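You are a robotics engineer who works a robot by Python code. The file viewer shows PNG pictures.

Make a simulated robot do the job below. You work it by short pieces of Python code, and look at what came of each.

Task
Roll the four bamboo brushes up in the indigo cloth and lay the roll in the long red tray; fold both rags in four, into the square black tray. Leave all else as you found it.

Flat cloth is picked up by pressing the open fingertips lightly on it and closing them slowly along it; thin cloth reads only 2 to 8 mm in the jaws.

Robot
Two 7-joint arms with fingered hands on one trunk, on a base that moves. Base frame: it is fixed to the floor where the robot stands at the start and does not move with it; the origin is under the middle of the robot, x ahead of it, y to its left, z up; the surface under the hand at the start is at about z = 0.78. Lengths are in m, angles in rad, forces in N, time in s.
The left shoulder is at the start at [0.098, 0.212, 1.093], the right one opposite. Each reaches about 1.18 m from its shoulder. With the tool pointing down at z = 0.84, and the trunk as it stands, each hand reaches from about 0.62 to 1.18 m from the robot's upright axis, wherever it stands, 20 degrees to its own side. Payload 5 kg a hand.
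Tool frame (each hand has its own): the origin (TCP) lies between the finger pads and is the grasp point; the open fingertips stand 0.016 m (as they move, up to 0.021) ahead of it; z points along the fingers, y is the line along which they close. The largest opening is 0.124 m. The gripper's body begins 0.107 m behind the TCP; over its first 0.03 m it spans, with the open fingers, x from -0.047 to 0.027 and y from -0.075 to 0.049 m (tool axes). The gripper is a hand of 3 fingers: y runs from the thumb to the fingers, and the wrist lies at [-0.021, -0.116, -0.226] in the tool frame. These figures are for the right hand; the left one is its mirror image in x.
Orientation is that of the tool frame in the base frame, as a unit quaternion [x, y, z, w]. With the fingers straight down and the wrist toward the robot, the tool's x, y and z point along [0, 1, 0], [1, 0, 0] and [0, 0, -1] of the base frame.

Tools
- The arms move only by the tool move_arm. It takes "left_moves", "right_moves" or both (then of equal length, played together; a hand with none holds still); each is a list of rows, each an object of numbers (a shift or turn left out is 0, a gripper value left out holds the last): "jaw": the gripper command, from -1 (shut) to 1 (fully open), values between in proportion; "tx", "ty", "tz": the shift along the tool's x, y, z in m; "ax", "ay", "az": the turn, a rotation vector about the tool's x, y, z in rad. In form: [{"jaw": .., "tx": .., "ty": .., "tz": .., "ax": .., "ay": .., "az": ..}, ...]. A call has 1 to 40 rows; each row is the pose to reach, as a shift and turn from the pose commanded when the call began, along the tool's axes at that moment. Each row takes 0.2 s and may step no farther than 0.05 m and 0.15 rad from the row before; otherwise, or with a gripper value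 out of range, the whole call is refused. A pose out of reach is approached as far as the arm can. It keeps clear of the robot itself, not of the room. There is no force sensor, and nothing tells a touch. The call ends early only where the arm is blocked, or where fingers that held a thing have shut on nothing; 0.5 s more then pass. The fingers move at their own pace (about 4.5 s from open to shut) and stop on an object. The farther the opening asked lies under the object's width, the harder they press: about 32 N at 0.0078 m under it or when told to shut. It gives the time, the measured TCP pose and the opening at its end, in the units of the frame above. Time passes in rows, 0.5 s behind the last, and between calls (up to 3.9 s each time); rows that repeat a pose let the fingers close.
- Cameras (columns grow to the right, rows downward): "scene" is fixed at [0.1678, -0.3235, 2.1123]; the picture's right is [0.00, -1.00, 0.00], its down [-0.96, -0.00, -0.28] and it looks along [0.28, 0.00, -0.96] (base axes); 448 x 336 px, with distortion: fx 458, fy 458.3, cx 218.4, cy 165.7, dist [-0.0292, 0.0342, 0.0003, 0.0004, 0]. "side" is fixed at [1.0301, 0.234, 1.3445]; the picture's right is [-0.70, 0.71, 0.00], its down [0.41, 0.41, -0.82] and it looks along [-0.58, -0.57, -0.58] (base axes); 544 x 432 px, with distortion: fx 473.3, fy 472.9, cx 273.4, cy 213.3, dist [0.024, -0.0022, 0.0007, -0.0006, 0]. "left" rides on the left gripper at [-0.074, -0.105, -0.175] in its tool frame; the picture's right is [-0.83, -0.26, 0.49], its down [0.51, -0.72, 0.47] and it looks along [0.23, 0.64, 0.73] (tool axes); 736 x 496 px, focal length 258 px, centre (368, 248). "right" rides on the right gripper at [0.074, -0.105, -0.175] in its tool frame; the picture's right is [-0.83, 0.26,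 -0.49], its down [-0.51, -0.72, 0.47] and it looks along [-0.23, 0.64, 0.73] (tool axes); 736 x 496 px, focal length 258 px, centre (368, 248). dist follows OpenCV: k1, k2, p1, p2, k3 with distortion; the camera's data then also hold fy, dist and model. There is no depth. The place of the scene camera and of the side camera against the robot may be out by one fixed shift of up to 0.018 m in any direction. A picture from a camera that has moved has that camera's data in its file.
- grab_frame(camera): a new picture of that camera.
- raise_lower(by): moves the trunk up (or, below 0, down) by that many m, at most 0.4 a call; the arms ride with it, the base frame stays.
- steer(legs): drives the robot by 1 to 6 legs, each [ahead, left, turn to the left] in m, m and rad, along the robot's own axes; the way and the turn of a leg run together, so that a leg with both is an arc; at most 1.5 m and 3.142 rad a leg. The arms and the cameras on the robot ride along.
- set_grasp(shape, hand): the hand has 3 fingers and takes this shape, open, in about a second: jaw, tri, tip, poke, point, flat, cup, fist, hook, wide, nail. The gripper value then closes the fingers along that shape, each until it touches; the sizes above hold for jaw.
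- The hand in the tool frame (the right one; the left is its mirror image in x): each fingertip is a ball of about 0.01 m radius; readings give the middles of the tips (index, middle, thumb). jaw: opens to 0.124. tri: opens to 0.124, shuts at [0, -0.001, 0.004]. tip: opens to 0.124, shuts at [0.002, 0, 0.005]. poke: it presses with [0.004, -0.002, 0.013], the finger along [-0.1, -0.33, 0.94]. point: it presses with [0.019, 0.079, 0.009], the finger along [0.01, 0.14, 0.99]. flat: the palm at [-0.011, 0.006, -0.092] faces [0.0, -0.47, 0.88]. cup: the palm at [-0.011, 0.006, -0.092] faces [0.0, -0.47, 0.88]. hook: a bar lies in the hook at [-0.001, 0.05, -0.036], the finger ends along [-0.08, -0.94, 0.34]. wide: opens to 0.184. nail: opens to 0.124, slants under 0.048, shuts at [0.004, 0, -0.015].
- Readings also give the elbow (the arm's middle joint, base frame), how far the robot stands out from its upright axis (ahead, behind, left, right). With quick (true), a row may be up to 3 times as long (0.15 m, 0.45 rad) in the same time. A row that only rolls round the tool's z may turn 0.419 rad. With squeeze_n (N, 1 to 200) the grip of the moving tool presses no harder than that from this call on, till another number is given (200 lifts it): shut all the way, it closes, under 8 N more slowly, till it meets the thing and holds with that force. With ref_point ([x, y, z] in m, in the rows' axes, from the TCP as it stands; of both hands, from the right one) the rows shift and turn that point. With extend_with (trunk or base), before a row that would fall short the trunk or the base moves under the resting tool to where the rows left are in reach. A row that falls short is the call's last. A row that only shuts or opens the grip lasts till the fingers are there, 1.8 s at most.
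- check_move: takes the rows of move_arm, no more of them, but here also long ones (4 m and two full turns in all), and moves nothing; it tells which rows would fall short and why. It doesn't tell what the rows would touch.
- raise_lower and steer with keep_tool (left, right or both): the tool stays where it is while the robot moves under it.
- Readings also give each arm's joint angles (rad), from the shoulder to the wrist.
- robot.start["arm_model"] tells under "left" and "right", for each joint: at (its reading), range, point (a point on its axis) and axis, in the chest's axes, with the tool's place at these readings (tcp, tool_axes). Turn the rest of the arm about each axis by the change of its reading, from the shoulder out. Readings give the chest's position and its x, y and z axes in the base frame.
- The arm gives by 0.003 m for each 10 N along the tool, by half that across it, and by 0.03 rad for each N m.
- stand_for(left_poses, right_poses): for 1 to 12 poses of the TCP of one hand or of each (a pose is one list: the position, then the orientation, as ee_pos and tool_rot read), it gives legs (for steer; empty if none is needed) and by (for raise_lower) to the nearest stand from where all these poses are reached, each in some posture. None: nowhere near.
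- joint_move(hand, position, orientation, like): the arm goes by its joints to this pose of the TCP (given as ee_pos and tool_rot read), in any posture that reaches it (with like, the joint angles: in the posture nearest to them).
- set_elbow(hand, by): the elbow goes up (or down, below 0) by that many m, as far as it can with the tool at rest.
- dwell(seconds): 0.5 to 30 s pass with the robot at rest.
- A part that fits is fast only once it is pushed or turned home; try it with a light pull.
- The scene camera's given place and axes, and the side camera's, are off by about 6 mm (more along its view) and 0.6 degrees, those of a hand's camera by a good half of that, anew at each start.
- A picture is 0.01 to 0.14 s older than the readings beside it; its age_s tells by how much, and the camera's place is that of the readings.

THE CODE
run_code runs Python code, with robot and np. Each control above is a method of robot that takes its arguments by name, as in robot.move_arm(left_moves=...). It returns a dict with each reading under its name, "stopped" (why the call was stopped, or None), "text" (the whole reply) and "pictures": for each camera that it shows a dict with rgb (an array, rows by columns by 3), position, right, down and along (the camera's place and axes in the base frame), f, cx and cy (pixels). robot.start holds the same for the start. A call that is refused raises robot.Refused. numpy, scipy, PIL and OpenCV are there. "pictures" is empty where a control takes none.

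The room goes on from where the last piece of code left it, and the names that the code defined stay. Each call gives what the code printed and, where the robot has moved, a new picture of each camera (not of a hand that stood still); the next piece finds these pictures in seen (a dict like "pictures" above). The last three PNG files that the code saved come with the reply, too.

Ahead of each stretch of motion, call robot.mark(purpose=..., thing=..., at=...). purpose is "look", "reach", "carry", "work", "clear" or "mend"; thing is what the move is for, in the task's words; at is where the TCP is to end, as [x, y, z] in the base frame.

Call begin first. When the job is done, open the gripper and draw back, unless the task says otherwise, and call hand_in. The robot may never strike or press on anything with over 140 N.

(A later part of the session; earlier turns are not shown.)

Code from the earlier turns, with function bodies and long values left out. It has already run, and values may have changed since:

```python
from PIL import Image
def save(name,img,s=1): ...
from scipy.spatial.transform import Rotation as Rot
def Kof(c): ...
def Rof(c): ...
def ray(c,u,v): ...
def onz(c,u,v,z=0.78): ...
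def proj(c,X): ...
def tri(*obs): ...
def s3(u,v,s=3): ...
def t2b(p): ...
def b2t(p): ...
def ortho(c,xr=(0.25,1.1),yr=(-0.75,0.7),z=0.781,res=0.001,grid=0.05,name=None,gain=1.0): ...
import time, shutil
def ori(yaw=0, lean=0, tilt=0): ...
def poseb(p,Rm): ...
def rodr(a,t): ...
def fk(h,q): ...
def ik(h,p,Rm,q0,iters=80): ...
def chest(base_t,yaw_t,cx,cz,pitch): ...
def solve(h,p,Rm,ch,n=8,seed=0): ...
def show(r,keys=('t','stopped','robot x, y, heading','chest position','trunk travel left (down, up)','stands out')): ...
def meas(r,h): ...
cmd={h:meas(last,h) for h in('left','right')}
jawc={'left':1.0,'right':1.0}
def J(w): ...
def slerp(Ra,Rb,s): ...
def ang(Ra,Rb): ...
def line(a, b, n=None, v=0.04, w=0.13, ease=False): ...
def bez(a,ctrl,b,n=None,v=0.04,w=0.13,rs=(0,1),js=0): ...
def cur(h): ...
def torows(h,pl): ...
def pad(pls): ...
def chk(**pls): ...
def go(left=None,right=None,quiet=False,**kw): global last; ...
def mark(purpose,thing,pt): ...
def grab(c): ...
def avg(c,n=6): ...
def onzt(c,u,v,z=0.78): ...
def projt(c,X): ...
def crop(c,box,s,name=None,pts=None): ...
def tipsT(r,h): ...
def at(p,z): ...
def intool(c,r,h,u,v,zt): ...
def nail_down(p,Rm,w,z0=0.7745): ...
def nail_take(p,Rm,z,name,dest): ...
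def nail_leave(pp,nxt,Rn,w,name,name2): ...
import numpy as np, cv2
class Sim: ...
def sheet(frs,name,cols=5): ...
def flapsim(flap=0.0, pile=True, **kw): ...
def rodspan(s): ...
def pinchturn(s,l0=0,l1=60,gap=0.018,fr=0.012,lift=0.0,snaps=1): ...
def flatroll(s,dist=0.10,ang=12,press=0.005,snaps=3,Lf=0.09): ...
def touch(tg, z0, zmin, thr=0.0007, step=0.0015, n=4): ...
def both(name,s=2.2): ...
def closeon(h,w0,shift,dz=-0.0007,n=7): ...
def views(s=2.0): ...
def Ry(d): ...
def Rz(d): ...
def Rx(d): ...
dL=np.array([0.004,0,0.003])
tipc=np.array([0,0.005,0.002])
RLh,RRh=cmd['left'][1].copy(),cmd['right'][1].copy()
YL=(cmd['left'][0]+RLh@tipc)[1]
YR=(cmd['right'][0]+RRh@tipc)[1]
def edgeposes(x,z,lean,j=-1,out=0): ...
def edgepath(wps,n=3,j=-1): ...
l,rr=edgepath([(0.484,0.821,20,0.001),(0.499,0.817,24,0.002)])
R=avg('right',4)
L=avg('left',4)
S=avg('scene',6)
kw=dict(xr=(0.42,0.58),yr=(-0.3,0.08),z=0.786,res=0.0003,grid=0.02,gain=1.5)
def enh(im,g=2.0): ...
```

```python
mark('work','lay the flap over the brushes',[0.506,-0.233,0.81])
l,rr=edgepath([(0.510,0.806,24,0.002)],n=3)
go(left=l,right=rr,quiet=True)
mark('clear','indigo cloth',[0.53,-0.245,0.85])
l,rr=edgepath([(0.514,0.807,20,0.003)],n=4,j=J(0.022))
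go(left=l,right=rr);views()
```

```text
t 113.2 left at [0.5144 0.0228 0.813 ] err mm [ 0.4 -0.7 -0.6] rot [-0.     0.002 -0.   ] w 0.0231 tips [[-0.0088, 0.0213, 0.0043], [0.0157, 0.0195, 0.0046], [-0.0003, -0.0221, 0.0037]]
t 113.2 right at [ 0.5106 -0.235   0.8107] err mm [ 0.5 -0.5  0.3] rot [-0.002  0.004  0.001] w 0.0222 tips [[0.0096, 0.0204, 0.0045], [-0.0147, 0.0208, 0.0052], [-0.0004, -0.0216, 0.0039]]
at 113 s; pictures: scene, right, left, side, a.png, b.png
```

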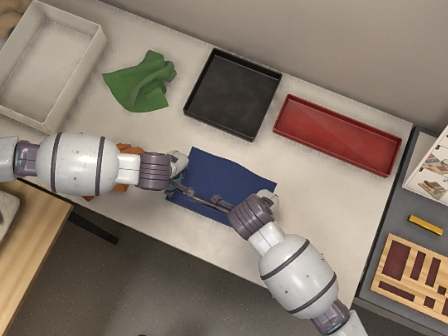

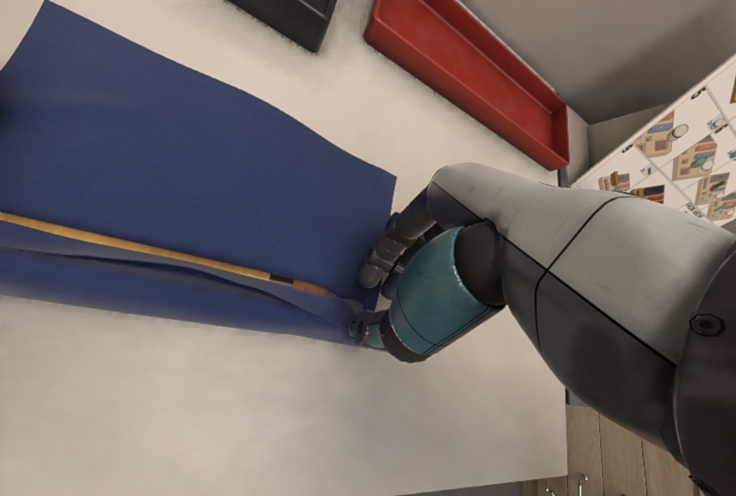

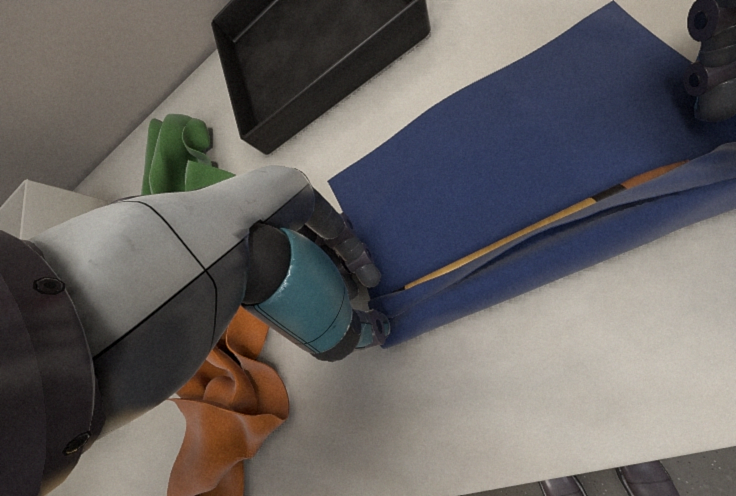

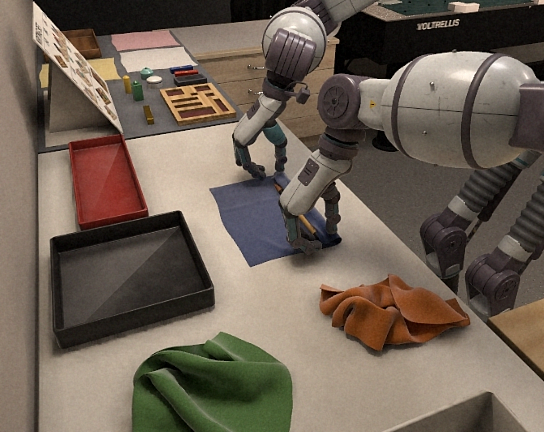

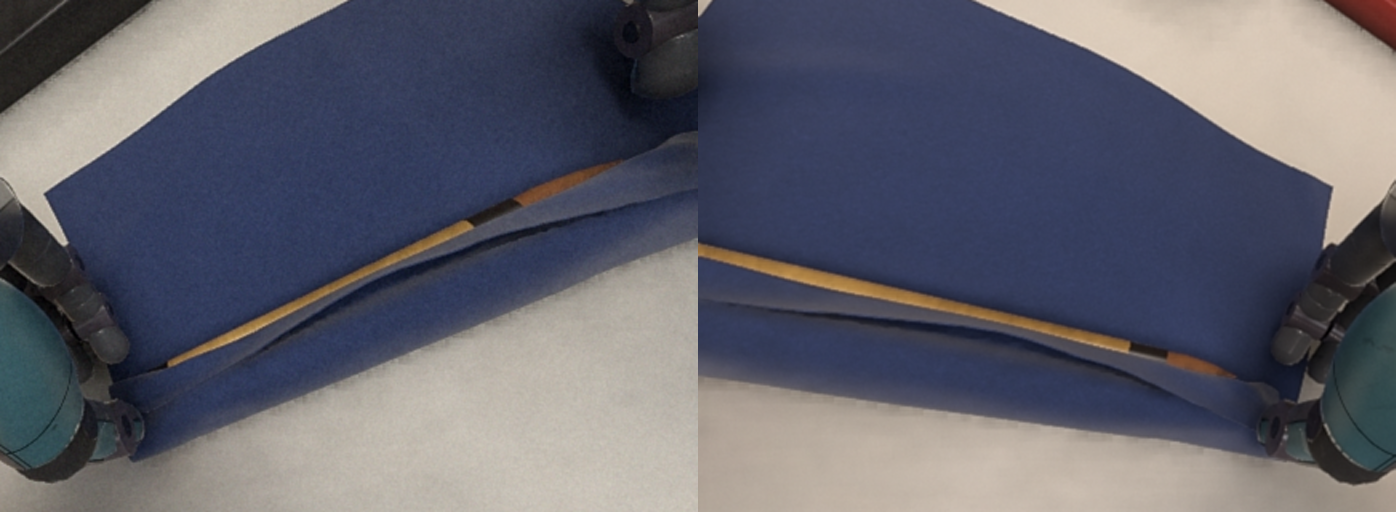

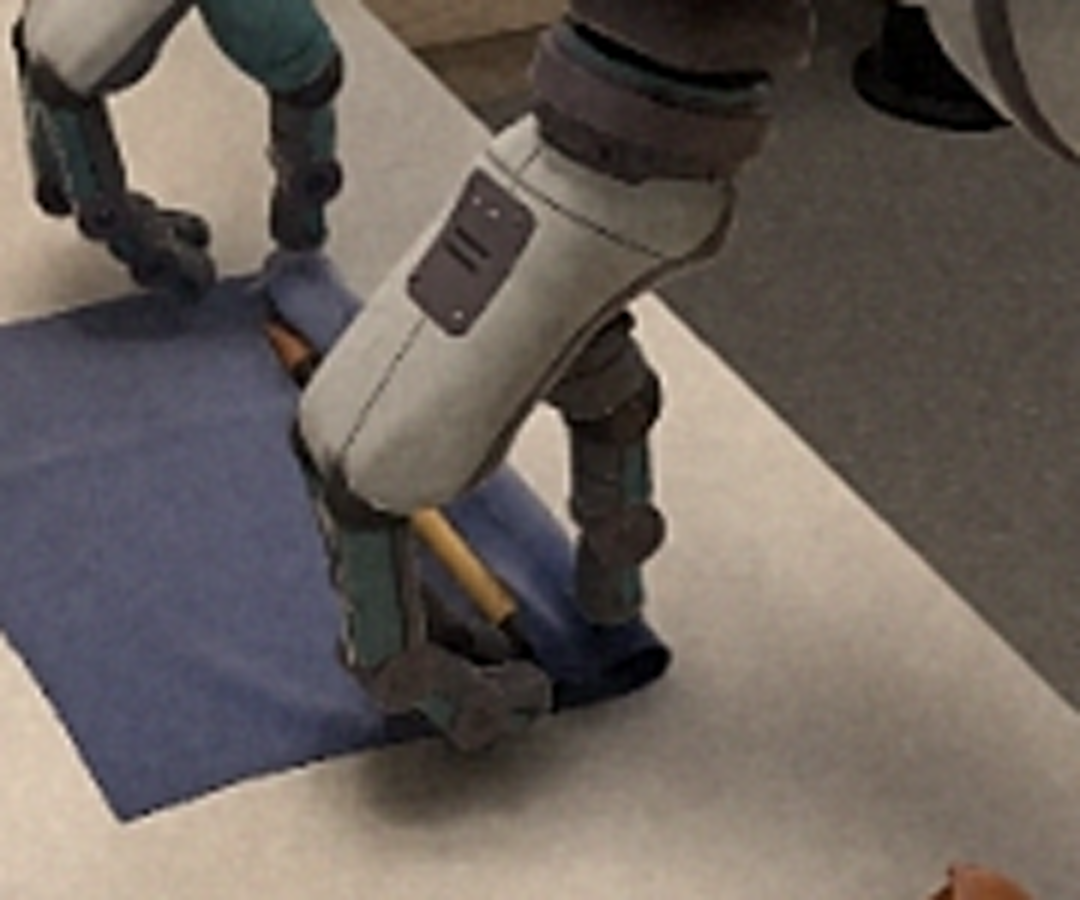

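```python
l,rr=edgepath([(0.516,0.820,16,0.006),(0.512,0.84,8,0.008)],n=2,j=J(0.03))
go(left=l,right=rr);views()
```

```text
t 114.6 left at [0.5121 0.0283 0.8452] err mm [ 0.7 -0.2 -0.5] rot [-0.001  0.     0.003] w 0.0296 tips [[-0.0083, 0.0252, 0.0053], [0.0156, 0.0243, 0.0048], [0.0003, -0.0263, 0.0043]]
t 114.6 right at [ 0.5084 -0.24    0.8419] err mm [ 0.9 -0.5 -0.7] rot [-0.004  0.     0.001] w 0.0289 tips [[0.0088, 0.0238, 0.005], [-0.0154, 0.0245, 0.0049], [0.0001, -0.0258, 0.0042]]
at 115 s; pictures: scene, right, left, side, a.png, b.png
```

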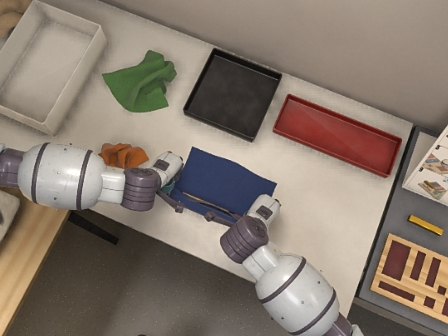

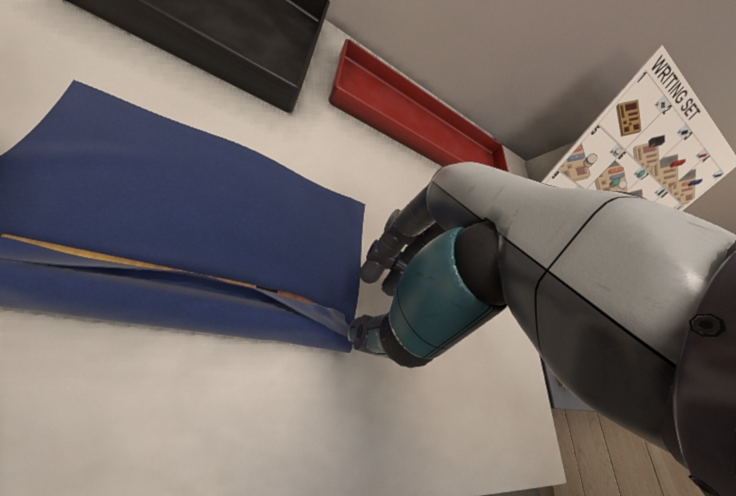

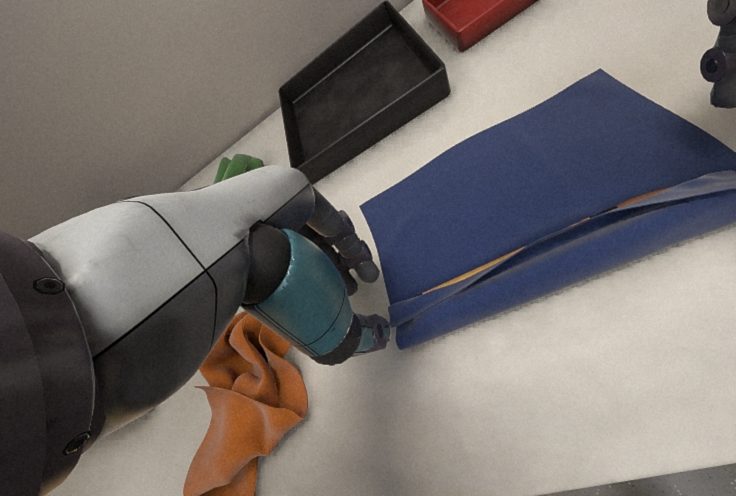

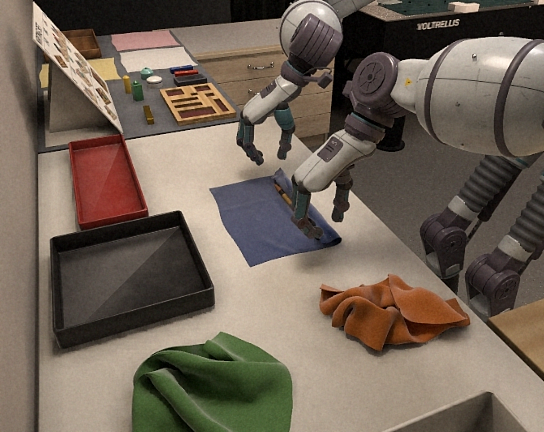

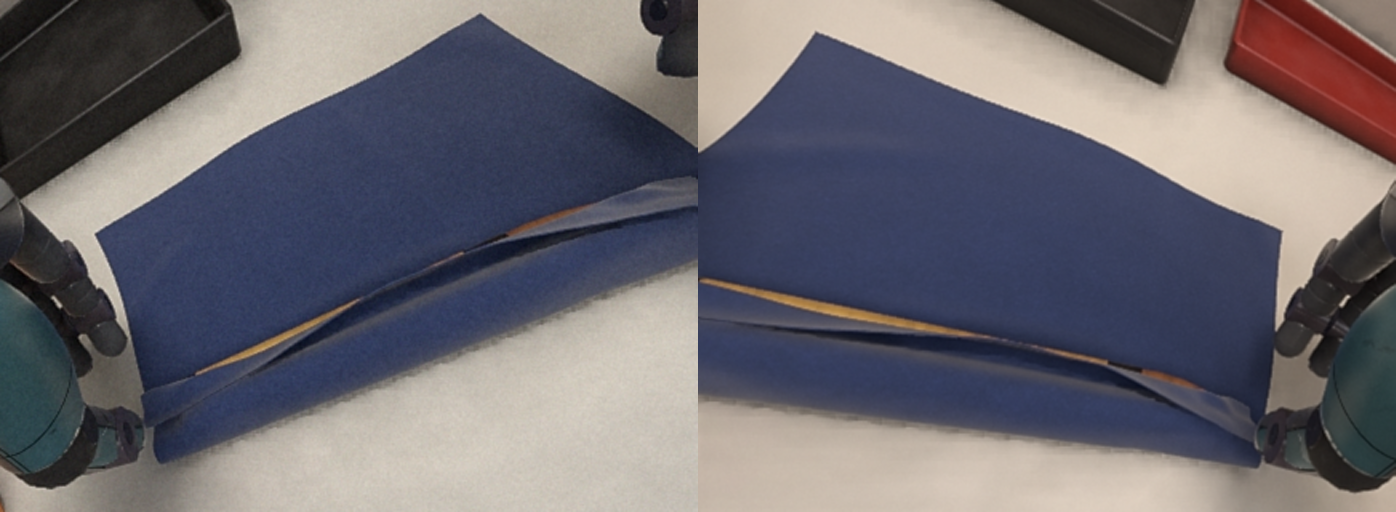

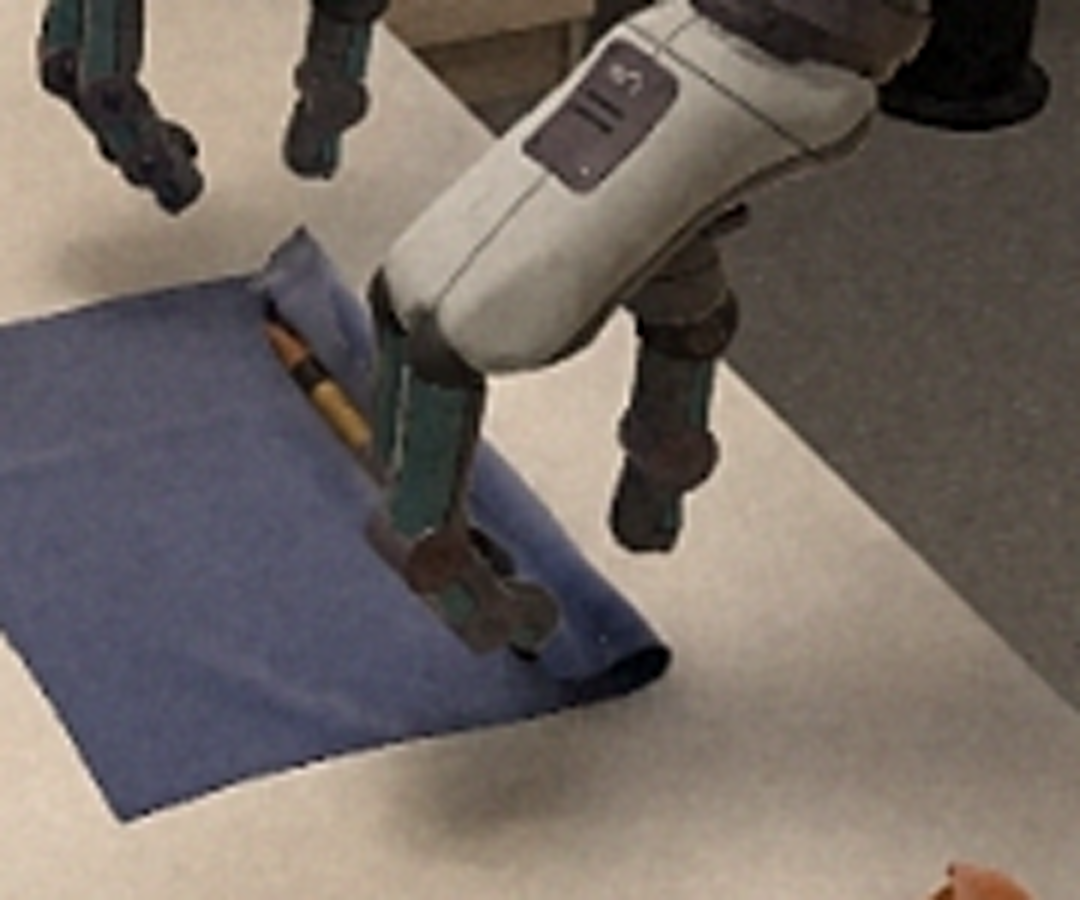

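```python
mark('reach','cloth bundle with the brushes',[0.38,-0.18,0.83])
r=robot.set_grasp(shape='flat',hand='right');r=robot.set_grasp(shape='flat',hand='left');last=r
jawc['left']=jawc['right']=1.0
print(r['right_fingertips'],r['left_fingertips'],r['right_width'])
print(tipsT(r,'right'),tipsT(r,'left'))
crop(avg('side',3),(170,40,450,280),4,'b.png',np.r_[tipsT(r,'right'),tipsT(r,'left')]);
```

```text
[[0.0158, 0.1179, -0.0306], [-0.0151, 0.1306, -0.0245], [0.0521, 0.069, -0.0574]] [[-0.0165, 0.1152, -0.0271], [0.0147, 0.1276, -0.0205], [-0.0555, 0.0658, -0.0565]] 0.119
[[ 0.6285 -0.257   0.8587]
 [ 0.6315 -0.2903  0.8525]
 [ 0.5949 -0.2084  0.8892]] [[ 0.6307  0.0223  0.8563]
 [ 0.6393  0.0544  0.8484]
 [ 0.5895 -0.0209  0.8918]]
at 116 s; pictures: scene, right, left, side, b.png
```

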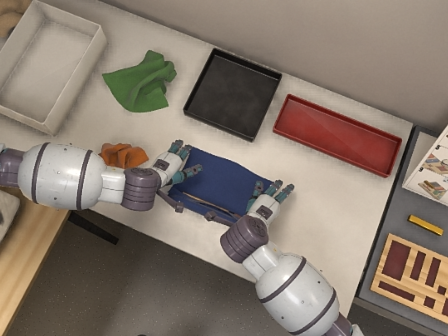

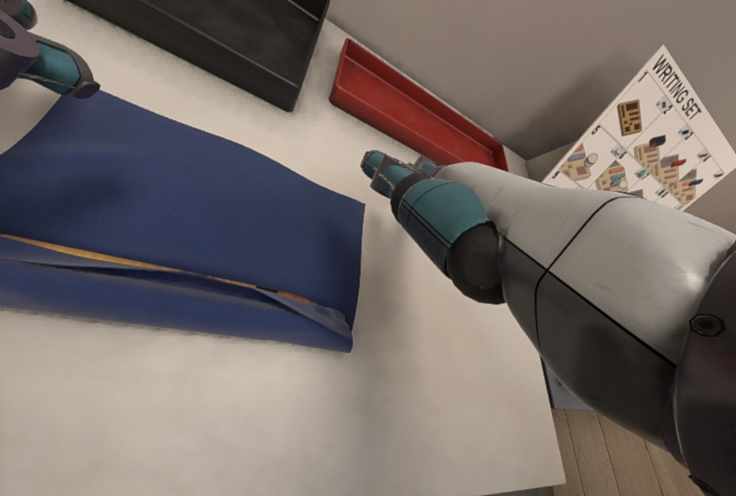

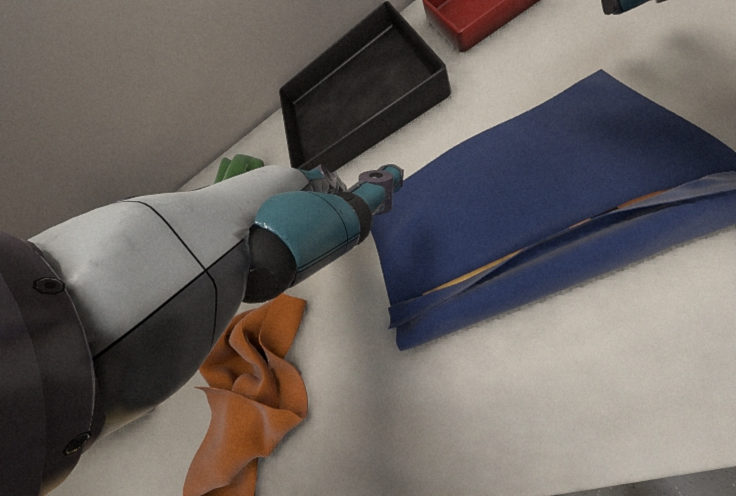

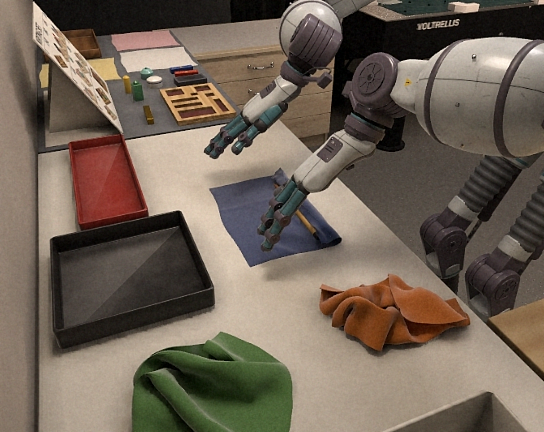

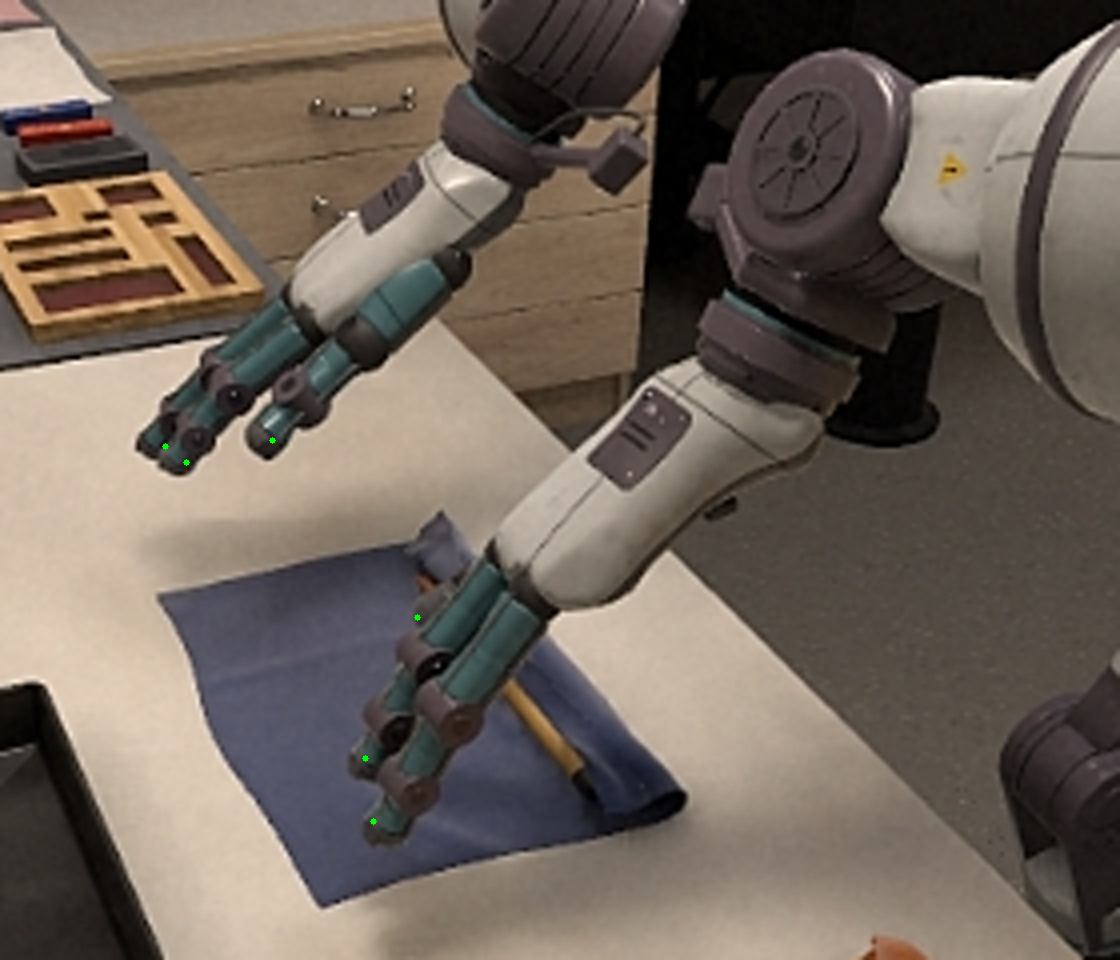

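```python
def flatroll2(s,gap,dist=0.17,ang=6,snaps=8,Lf=0.11):
    a,b=rodspan(s);tn=np.tan(np.radians(ang))
    u=np.array([-np.cos(np.radians(ang)),np.sin(np.radians(ang))])*Lf
    def f(x,z): return [(x,z),(-0.2,0.2)],[u,u]
    x0=b+0.002;zt=lambda d: gap+0.01-(0.02+d/2)*tn
    s.x[s.iF:]=np.ravel(f(x0-0.02,0.045)[0]);s.fd=np.array([u,u]);s.con=s.contacts(s.x)
    s.run(lambda t:f(x0-0.02+0.02*t,0.045+(zt(0)+0.003-0.045)*t),0.5,0)
    s.run(lambda t:f(x0+dist*t,zt(dist*t)+0.003*max(0,1-t*8)),dist/0.06,snaps)
    z2=s.ft[1];s.run(lambda t:f(x0+dist,z2+0.03*t),0.4,1)
t0=time.time();allf=[]
for Lb,mc in((0.007,0.5),(0.011,0.9)):
  for gap in (0.015,0.018,0.021):
    s=flapsim(flap=0.016,pile=True,Lb=Lb,mu_c=mc,mu_r=0.8);s.kf=1500;s.kc=8000;s.ks=8000;flatroll2(s,gap);allf+=s.frames;print(Lb,gap,s.wind(),np.round(rodspan(s),3),round(time.time()-t0))
sheet(allf,'sim.png')
tipm={'right':np.array([0,0.1245,-0.0275]),'left':np.array([0,0.1245,-0.0275])}
YC={'left':-0.048,'right':-0.182};TOE={'left':-8,'right':8}
def flatpose(h,x,z,lean=-22,dy=0):
    Rm=ori(TOE[h],lean);return (np.array([x,YC[h]+dy,z])+(dL if h=='left' else 0)-Rm@tipm[h],Rm,1.0)
pls={h:line(cur(h),flatpose(h,0.48,0.83),n=8)+line(flatpose(h,0.48,0.83),flatpose(h,0.70,0.80),n=8) for h in YC}
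chk(**pls)
```

```text
0.007 0.015 [1.71, 1.59, 1.76, 1.81] [0.158 0.19 ] 4
0.007 0.018 [1.55, 1.49, 1.55, 1.59] [0.151 0.181] 7
0.007 0.021 [1.01, 1.02, 1.03, 1.1] [0.082 0.126] 8
0.011 0.015 [1.83, 1.71, 1.93, 1.9] [0.158 0.19 ] 11
0.011 0.018 [1.57, 1.55, 1.72, 1.62] [0.173 0.208] 14
0.011 0.021 [1.03, 1.07, 1.29, 1.42] [0.084 0.128] 15
CHECK every row is in reach
left fingertips at the last pose, as now bent (base frame): [[0.611, -0.336, 0.799], [0.639, -0.317, 0.797], [0.541, -0.34, 0.807]]
right fingertips at the last pose, as now bent (base frame): [[0.566, -0.431, 0.799], [0.572, -0.465, 0.799], [0.522, -0.381, 0.807]]
at 116 s; pictures: scene, side, sim.png
```

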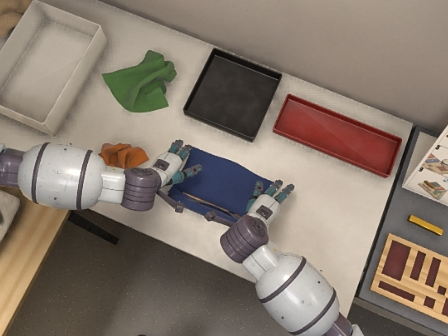

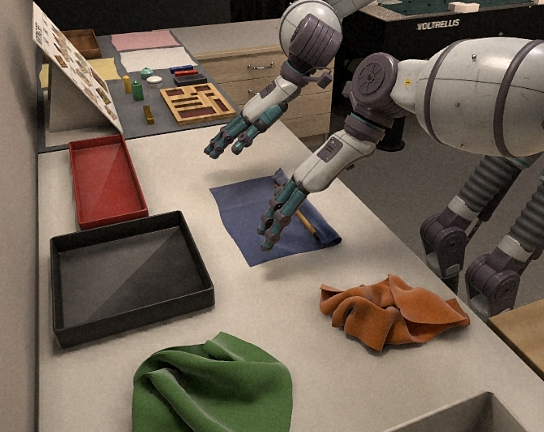

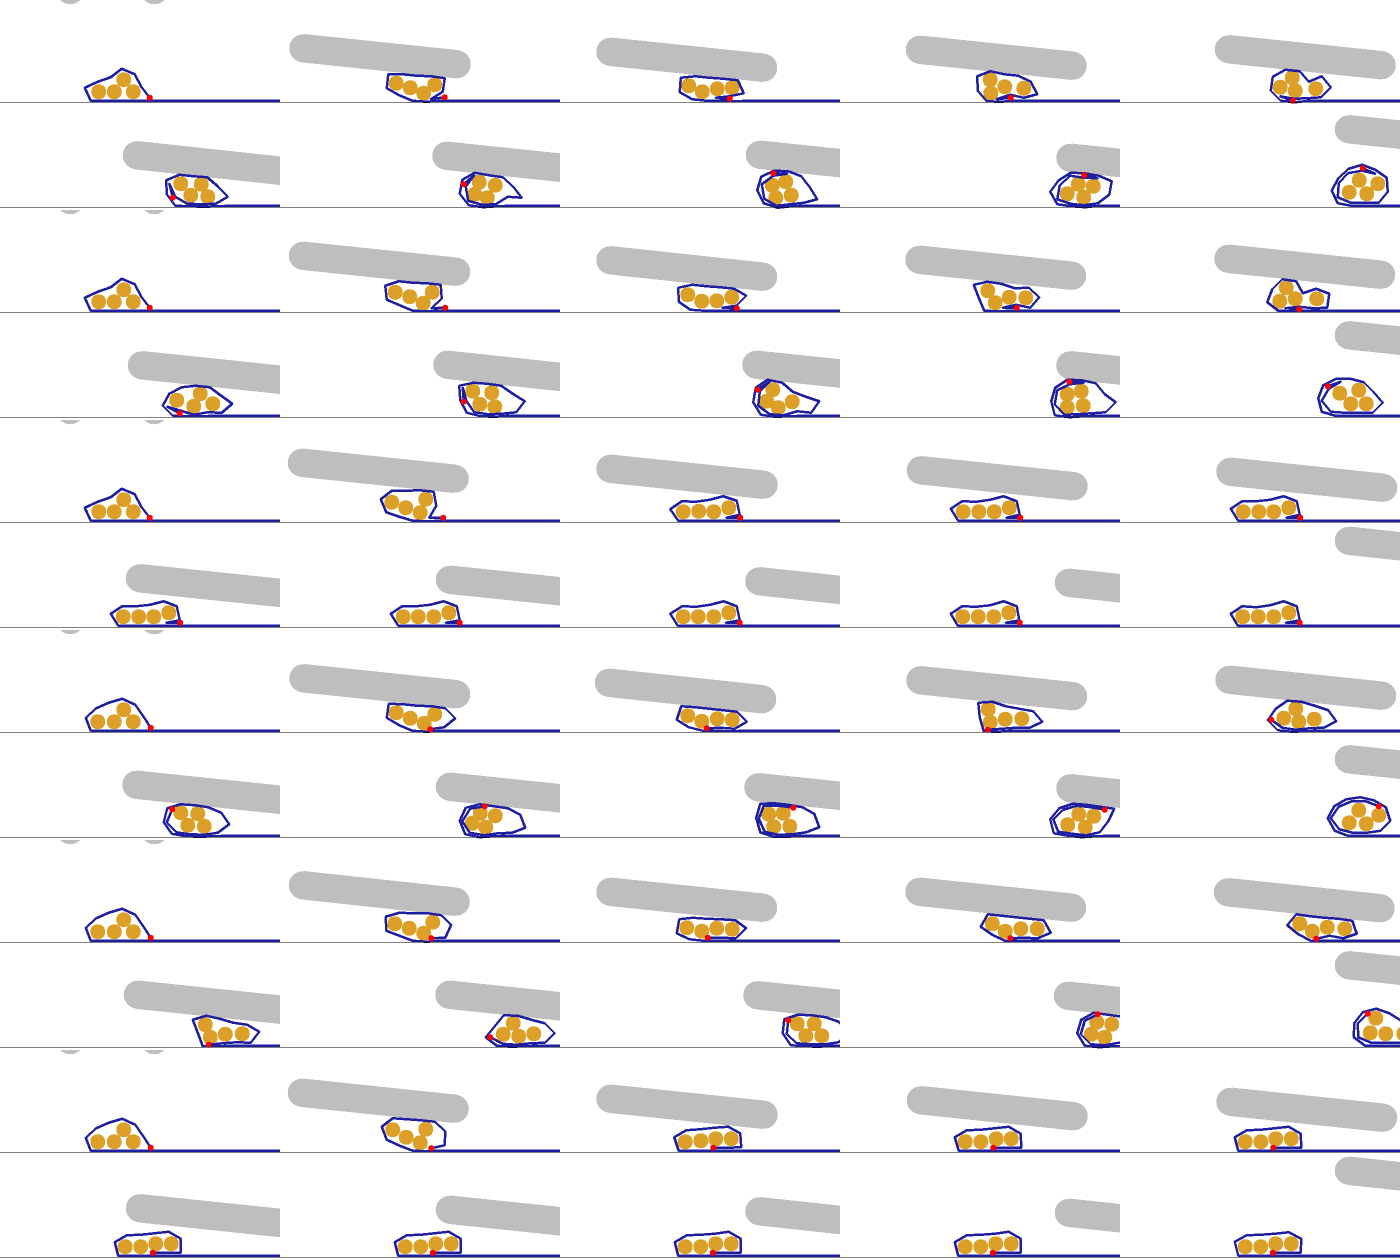

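```python
mark('reach','cloth bundle with the brushes',flatpose('right',0.478,0.819)[0])
pls={}
for h in YC:
    b=flatpose(h,0.474,0.819);a=cur(h)
    pls[h]=bez(a,[b[0]+[0.01,0,0.045]],b,n=10,rs=(0,0.9))
go(**pls)
print(tipsT(last,'left'),tipsT(last,'right'),last['left_elbow'],last['right_elbow'])
crop(avg('side',3),(230,90,500,290),4,'b.png',np.r_[tipsT(last,'right'),tipsT(last,'left')]);
```

```text
t 119.0 left at [ 0.3739 -0.034   0.7493] err mm [-0.  -0.6 -0.6] rot [-0.002  0.002  0.005] w 0.0 tips [[-0.0165, 0.117, -0.0274], [0.0149, 0.1308, -0.0233], [-0.052, 0.0691, -0.0578]]
t 119.0 right at [ 0.3703 -0.1973  0.7468] err mm [ 0.4 -0.6 -0.1] rot [0.001 0.002 0.   ] w 0.119 tips [[0.0158, 0.1179, -0.0306], [-0.0151, 0.1306, -0.0245], [0.0521, 0.069, -0.0574]]
[[ 0.4692 -0.0634  0.8184]
 [ 0.4876 -0.0342  0.8196]
 [ 0.4091 -0.0911  0.8288]] [[ 0.4651 -0.168   0.8192]
 [ 0.4834 -0.1966  0.8182]
 [ 0.4053 -0.1398  0.8258]] [0.3669, 0.31, 1.0609] [-0.1769, -0.6562, 0.999]
at 119 s; pictures: scene, right, left, side, b.png
```

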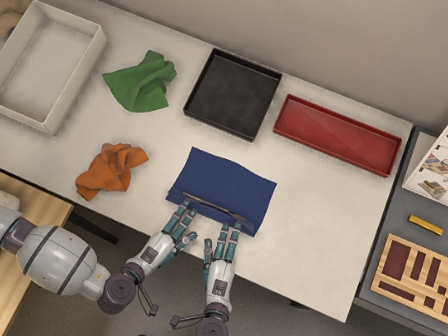

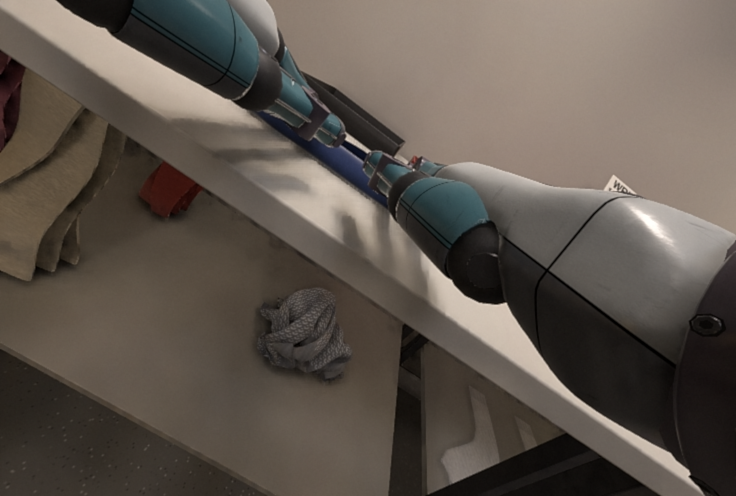

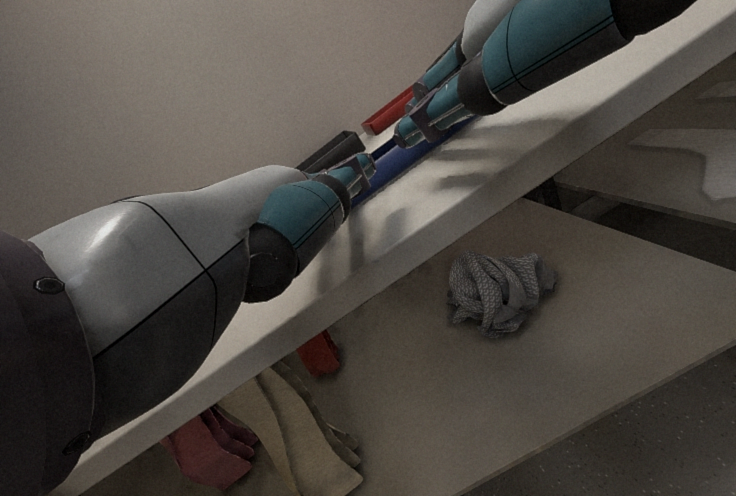

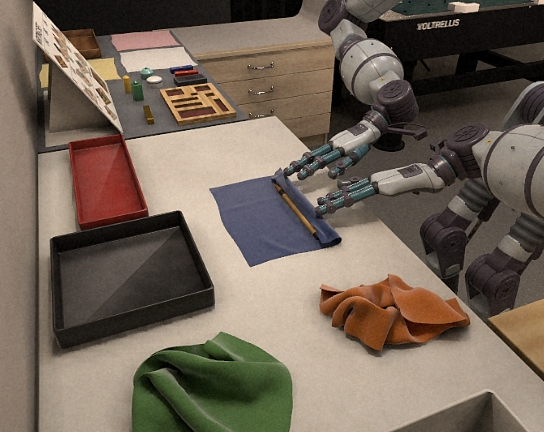

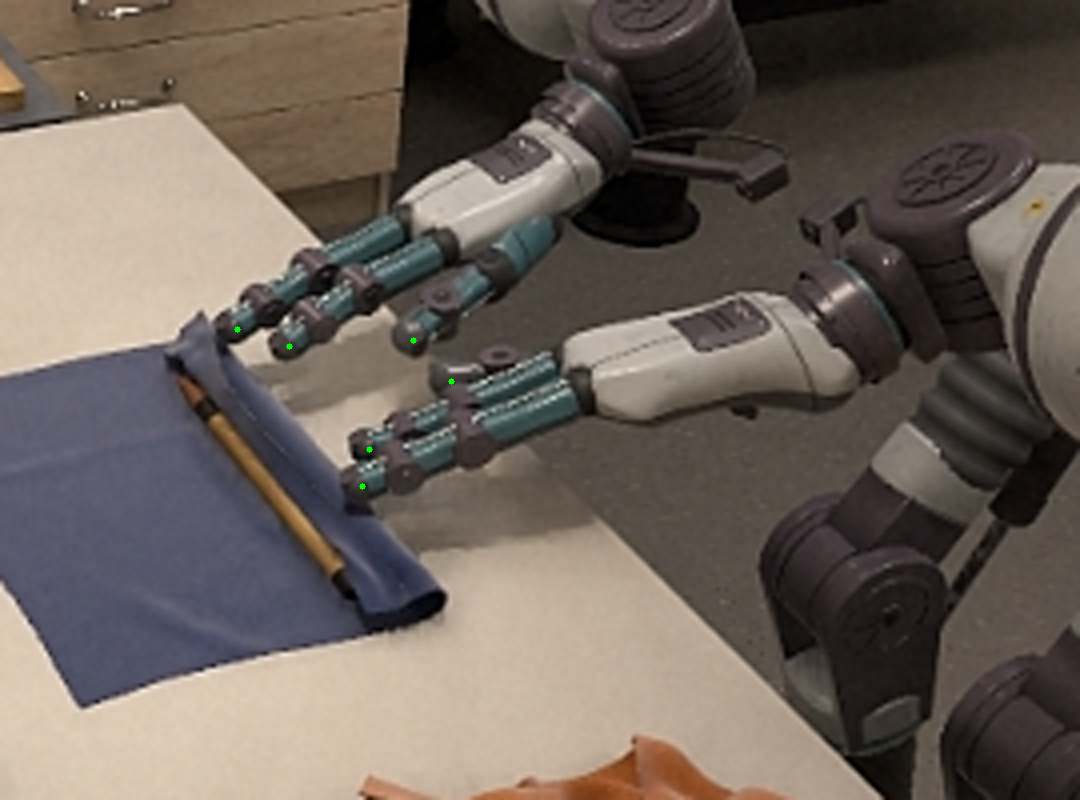

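```python
def flatpath(wps,lean=-22,dz={}):
    pls={}
    for h in YC:
        pl=[cur(h)]
        for x,z,n in wps: pl+=line(pl[-1],flatpose(h,x,z+dz.get(h,0),lean),n=n)
        pls[h]=pl[1:]
    return pls
def sv():
    D=avg('side',3);crop(D,(190,130,400,285),5.5,'b.png')
    S=avg('scene',4);ortho(S,xr=(0.42,0.74),yr=(-0.3,0.08),z=0.79,res=0.0005,grid=0.02,gain=1.4,name='o1.png')
    print(tipsT(last,'left'),tipsT(last,'right'))
mark('work','roll the brushes up in the cloth',flatpose('right',0.525,0.812)[0])
go(**flatpath([(0.50,0.815,3),(0.527,0.812,3)]));sv()
```

```text
t 120.7 left at [ 0.4271 -0.0337  0.7429] err mm [ 0.2 -0.3  0. ] rot [-0.002 -0.002  0.004] w 0.0 tips [[-0.0169, 0.1227, -0.0355], [0.0149, 0.1312, -0.0241], [-0.0513, 0.0689, -0.0574]]
t 120.7 right at [ 0.4232 -0.197   0.7405] err mm [ 0.3 -0.4  0.6] rot [0.003 0.003 0.001] w 0.119 tips [[0.017, 0.1178, -0.0304], [-0.0151, 0.1306, -0.0245], [0.0521, 0.069, -0.0574]]
[[ 0.5242 -0.0639  0.8221]
 [ 0.5406 -0.034   0.8146]
 [ 0.462  -0.0901  0.8221]] [[ 0.5178 -0.1667  0.8127]
 [ 0.5363 -0.1965  0.8118]
 [ 0.4581 -0.1397  0.8197]]
at 121 s; pictures: scene, right, left, side, b.png, o1.png
```

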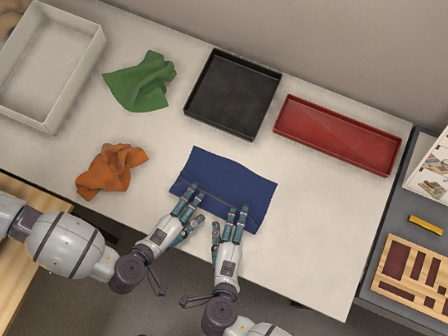

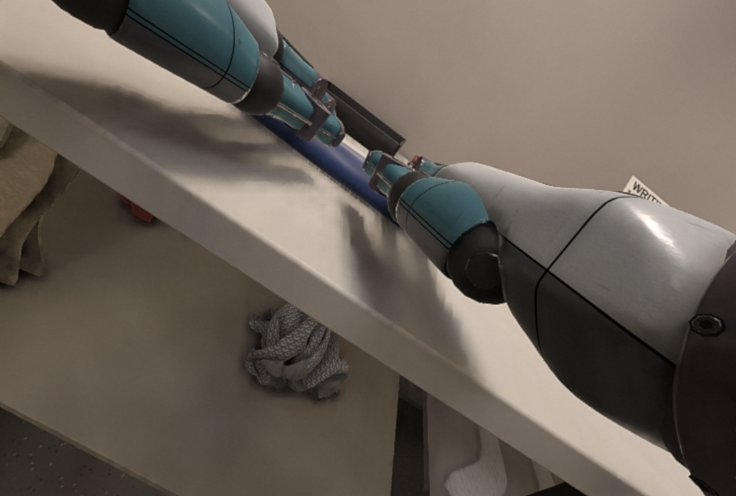

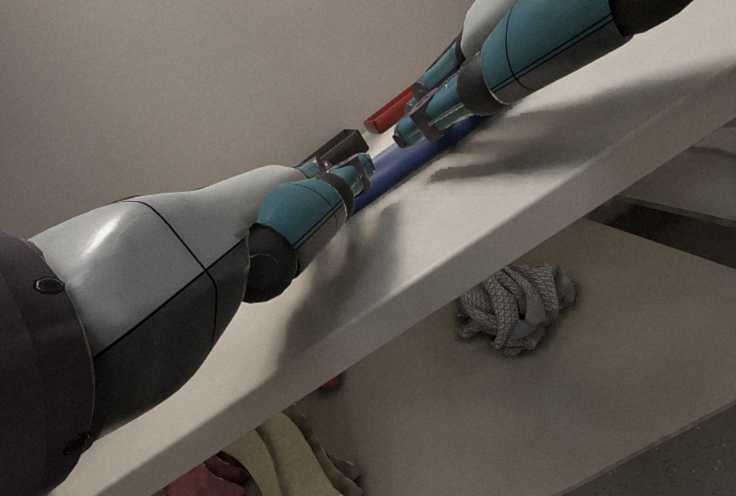

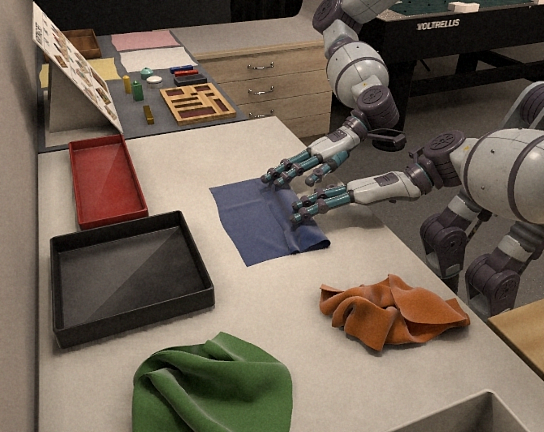

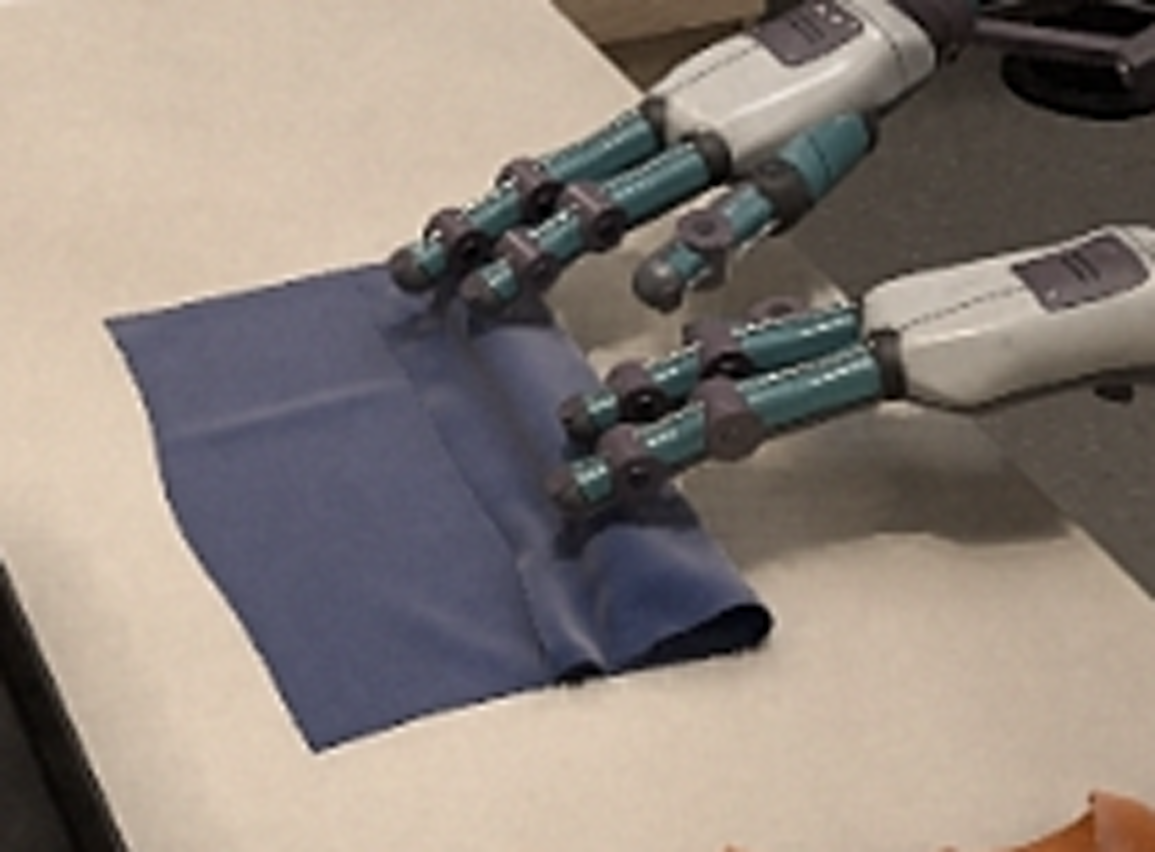

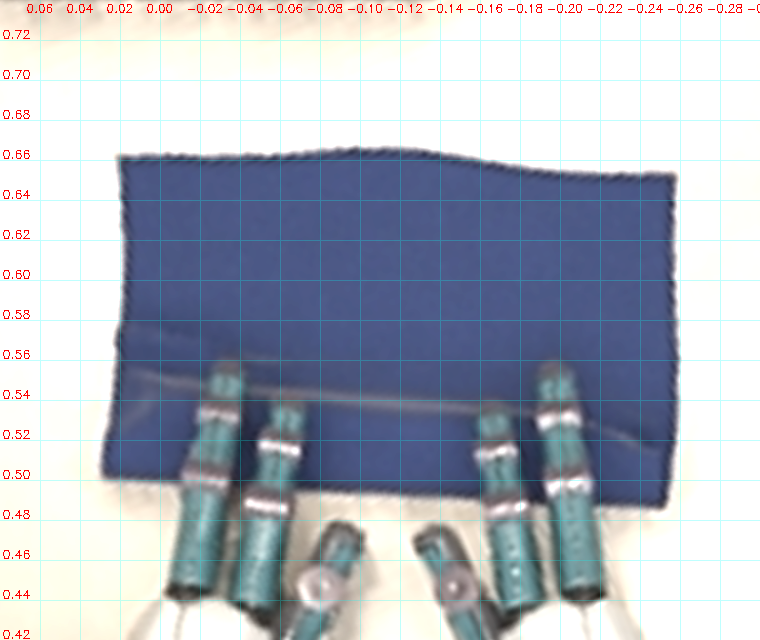

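```python
def flatpath2(wl,wr,n,lean=-22):
    return {h:line(cur(h),flatpose(h,*w,lean),n=n) for h,w in(('left',wl),('right',wr))}
mark('work','roll the brushes up in the cloth',flatpose('right',0.565,0.804)[0])
a=flatpath2((0.532,0.806),(0.534,0.805),2)
b={h:line(a[h][-1],flatpose(h,*w),n=5) for h,w in(('left',(0.558,0.8035)),('right',(0.568,0.803)))}
go(**{h:a[h]+b[h] for h in a});sv()
```

```text
t 122.8 left at [ 0.4584 -0.0339  0.7344] err mm [ 0.5 -0.5  0. ] rot [-0.001 -0.001  0.004] w 0.0 tips [[-0.0163, 0.1196, -0.0299], [0.0149, 0.1312, -0.0241], [-0.0513, 0.0689, -0.0574]]
t 122.8 right at [ 0.4642 -0.1968  0.7303] err mm [ 0.3 -0.2 -0.6] rot [0.003 0.003 0.001] w 0.119 tips [[0.017, 0.1178, -0.0304], [-0.0151, 0.1306, -0.0245], [0.0521, 0.069, -0.0574]]
[[ 0.555  -0.0634  0.807 ]
 [ 0.572  -0.0343  0.806 ]
 [ 0.4934 -0.0903  0.8135]] [[ 0.5589 -0.1665  0.8025]
 [ 0.5773 -0.1963  0.8016]
 [ 0.4992 -0.1395  0.8095]]
at 123 s; pictures: scene, right, left, side, b.png, o1.png
```

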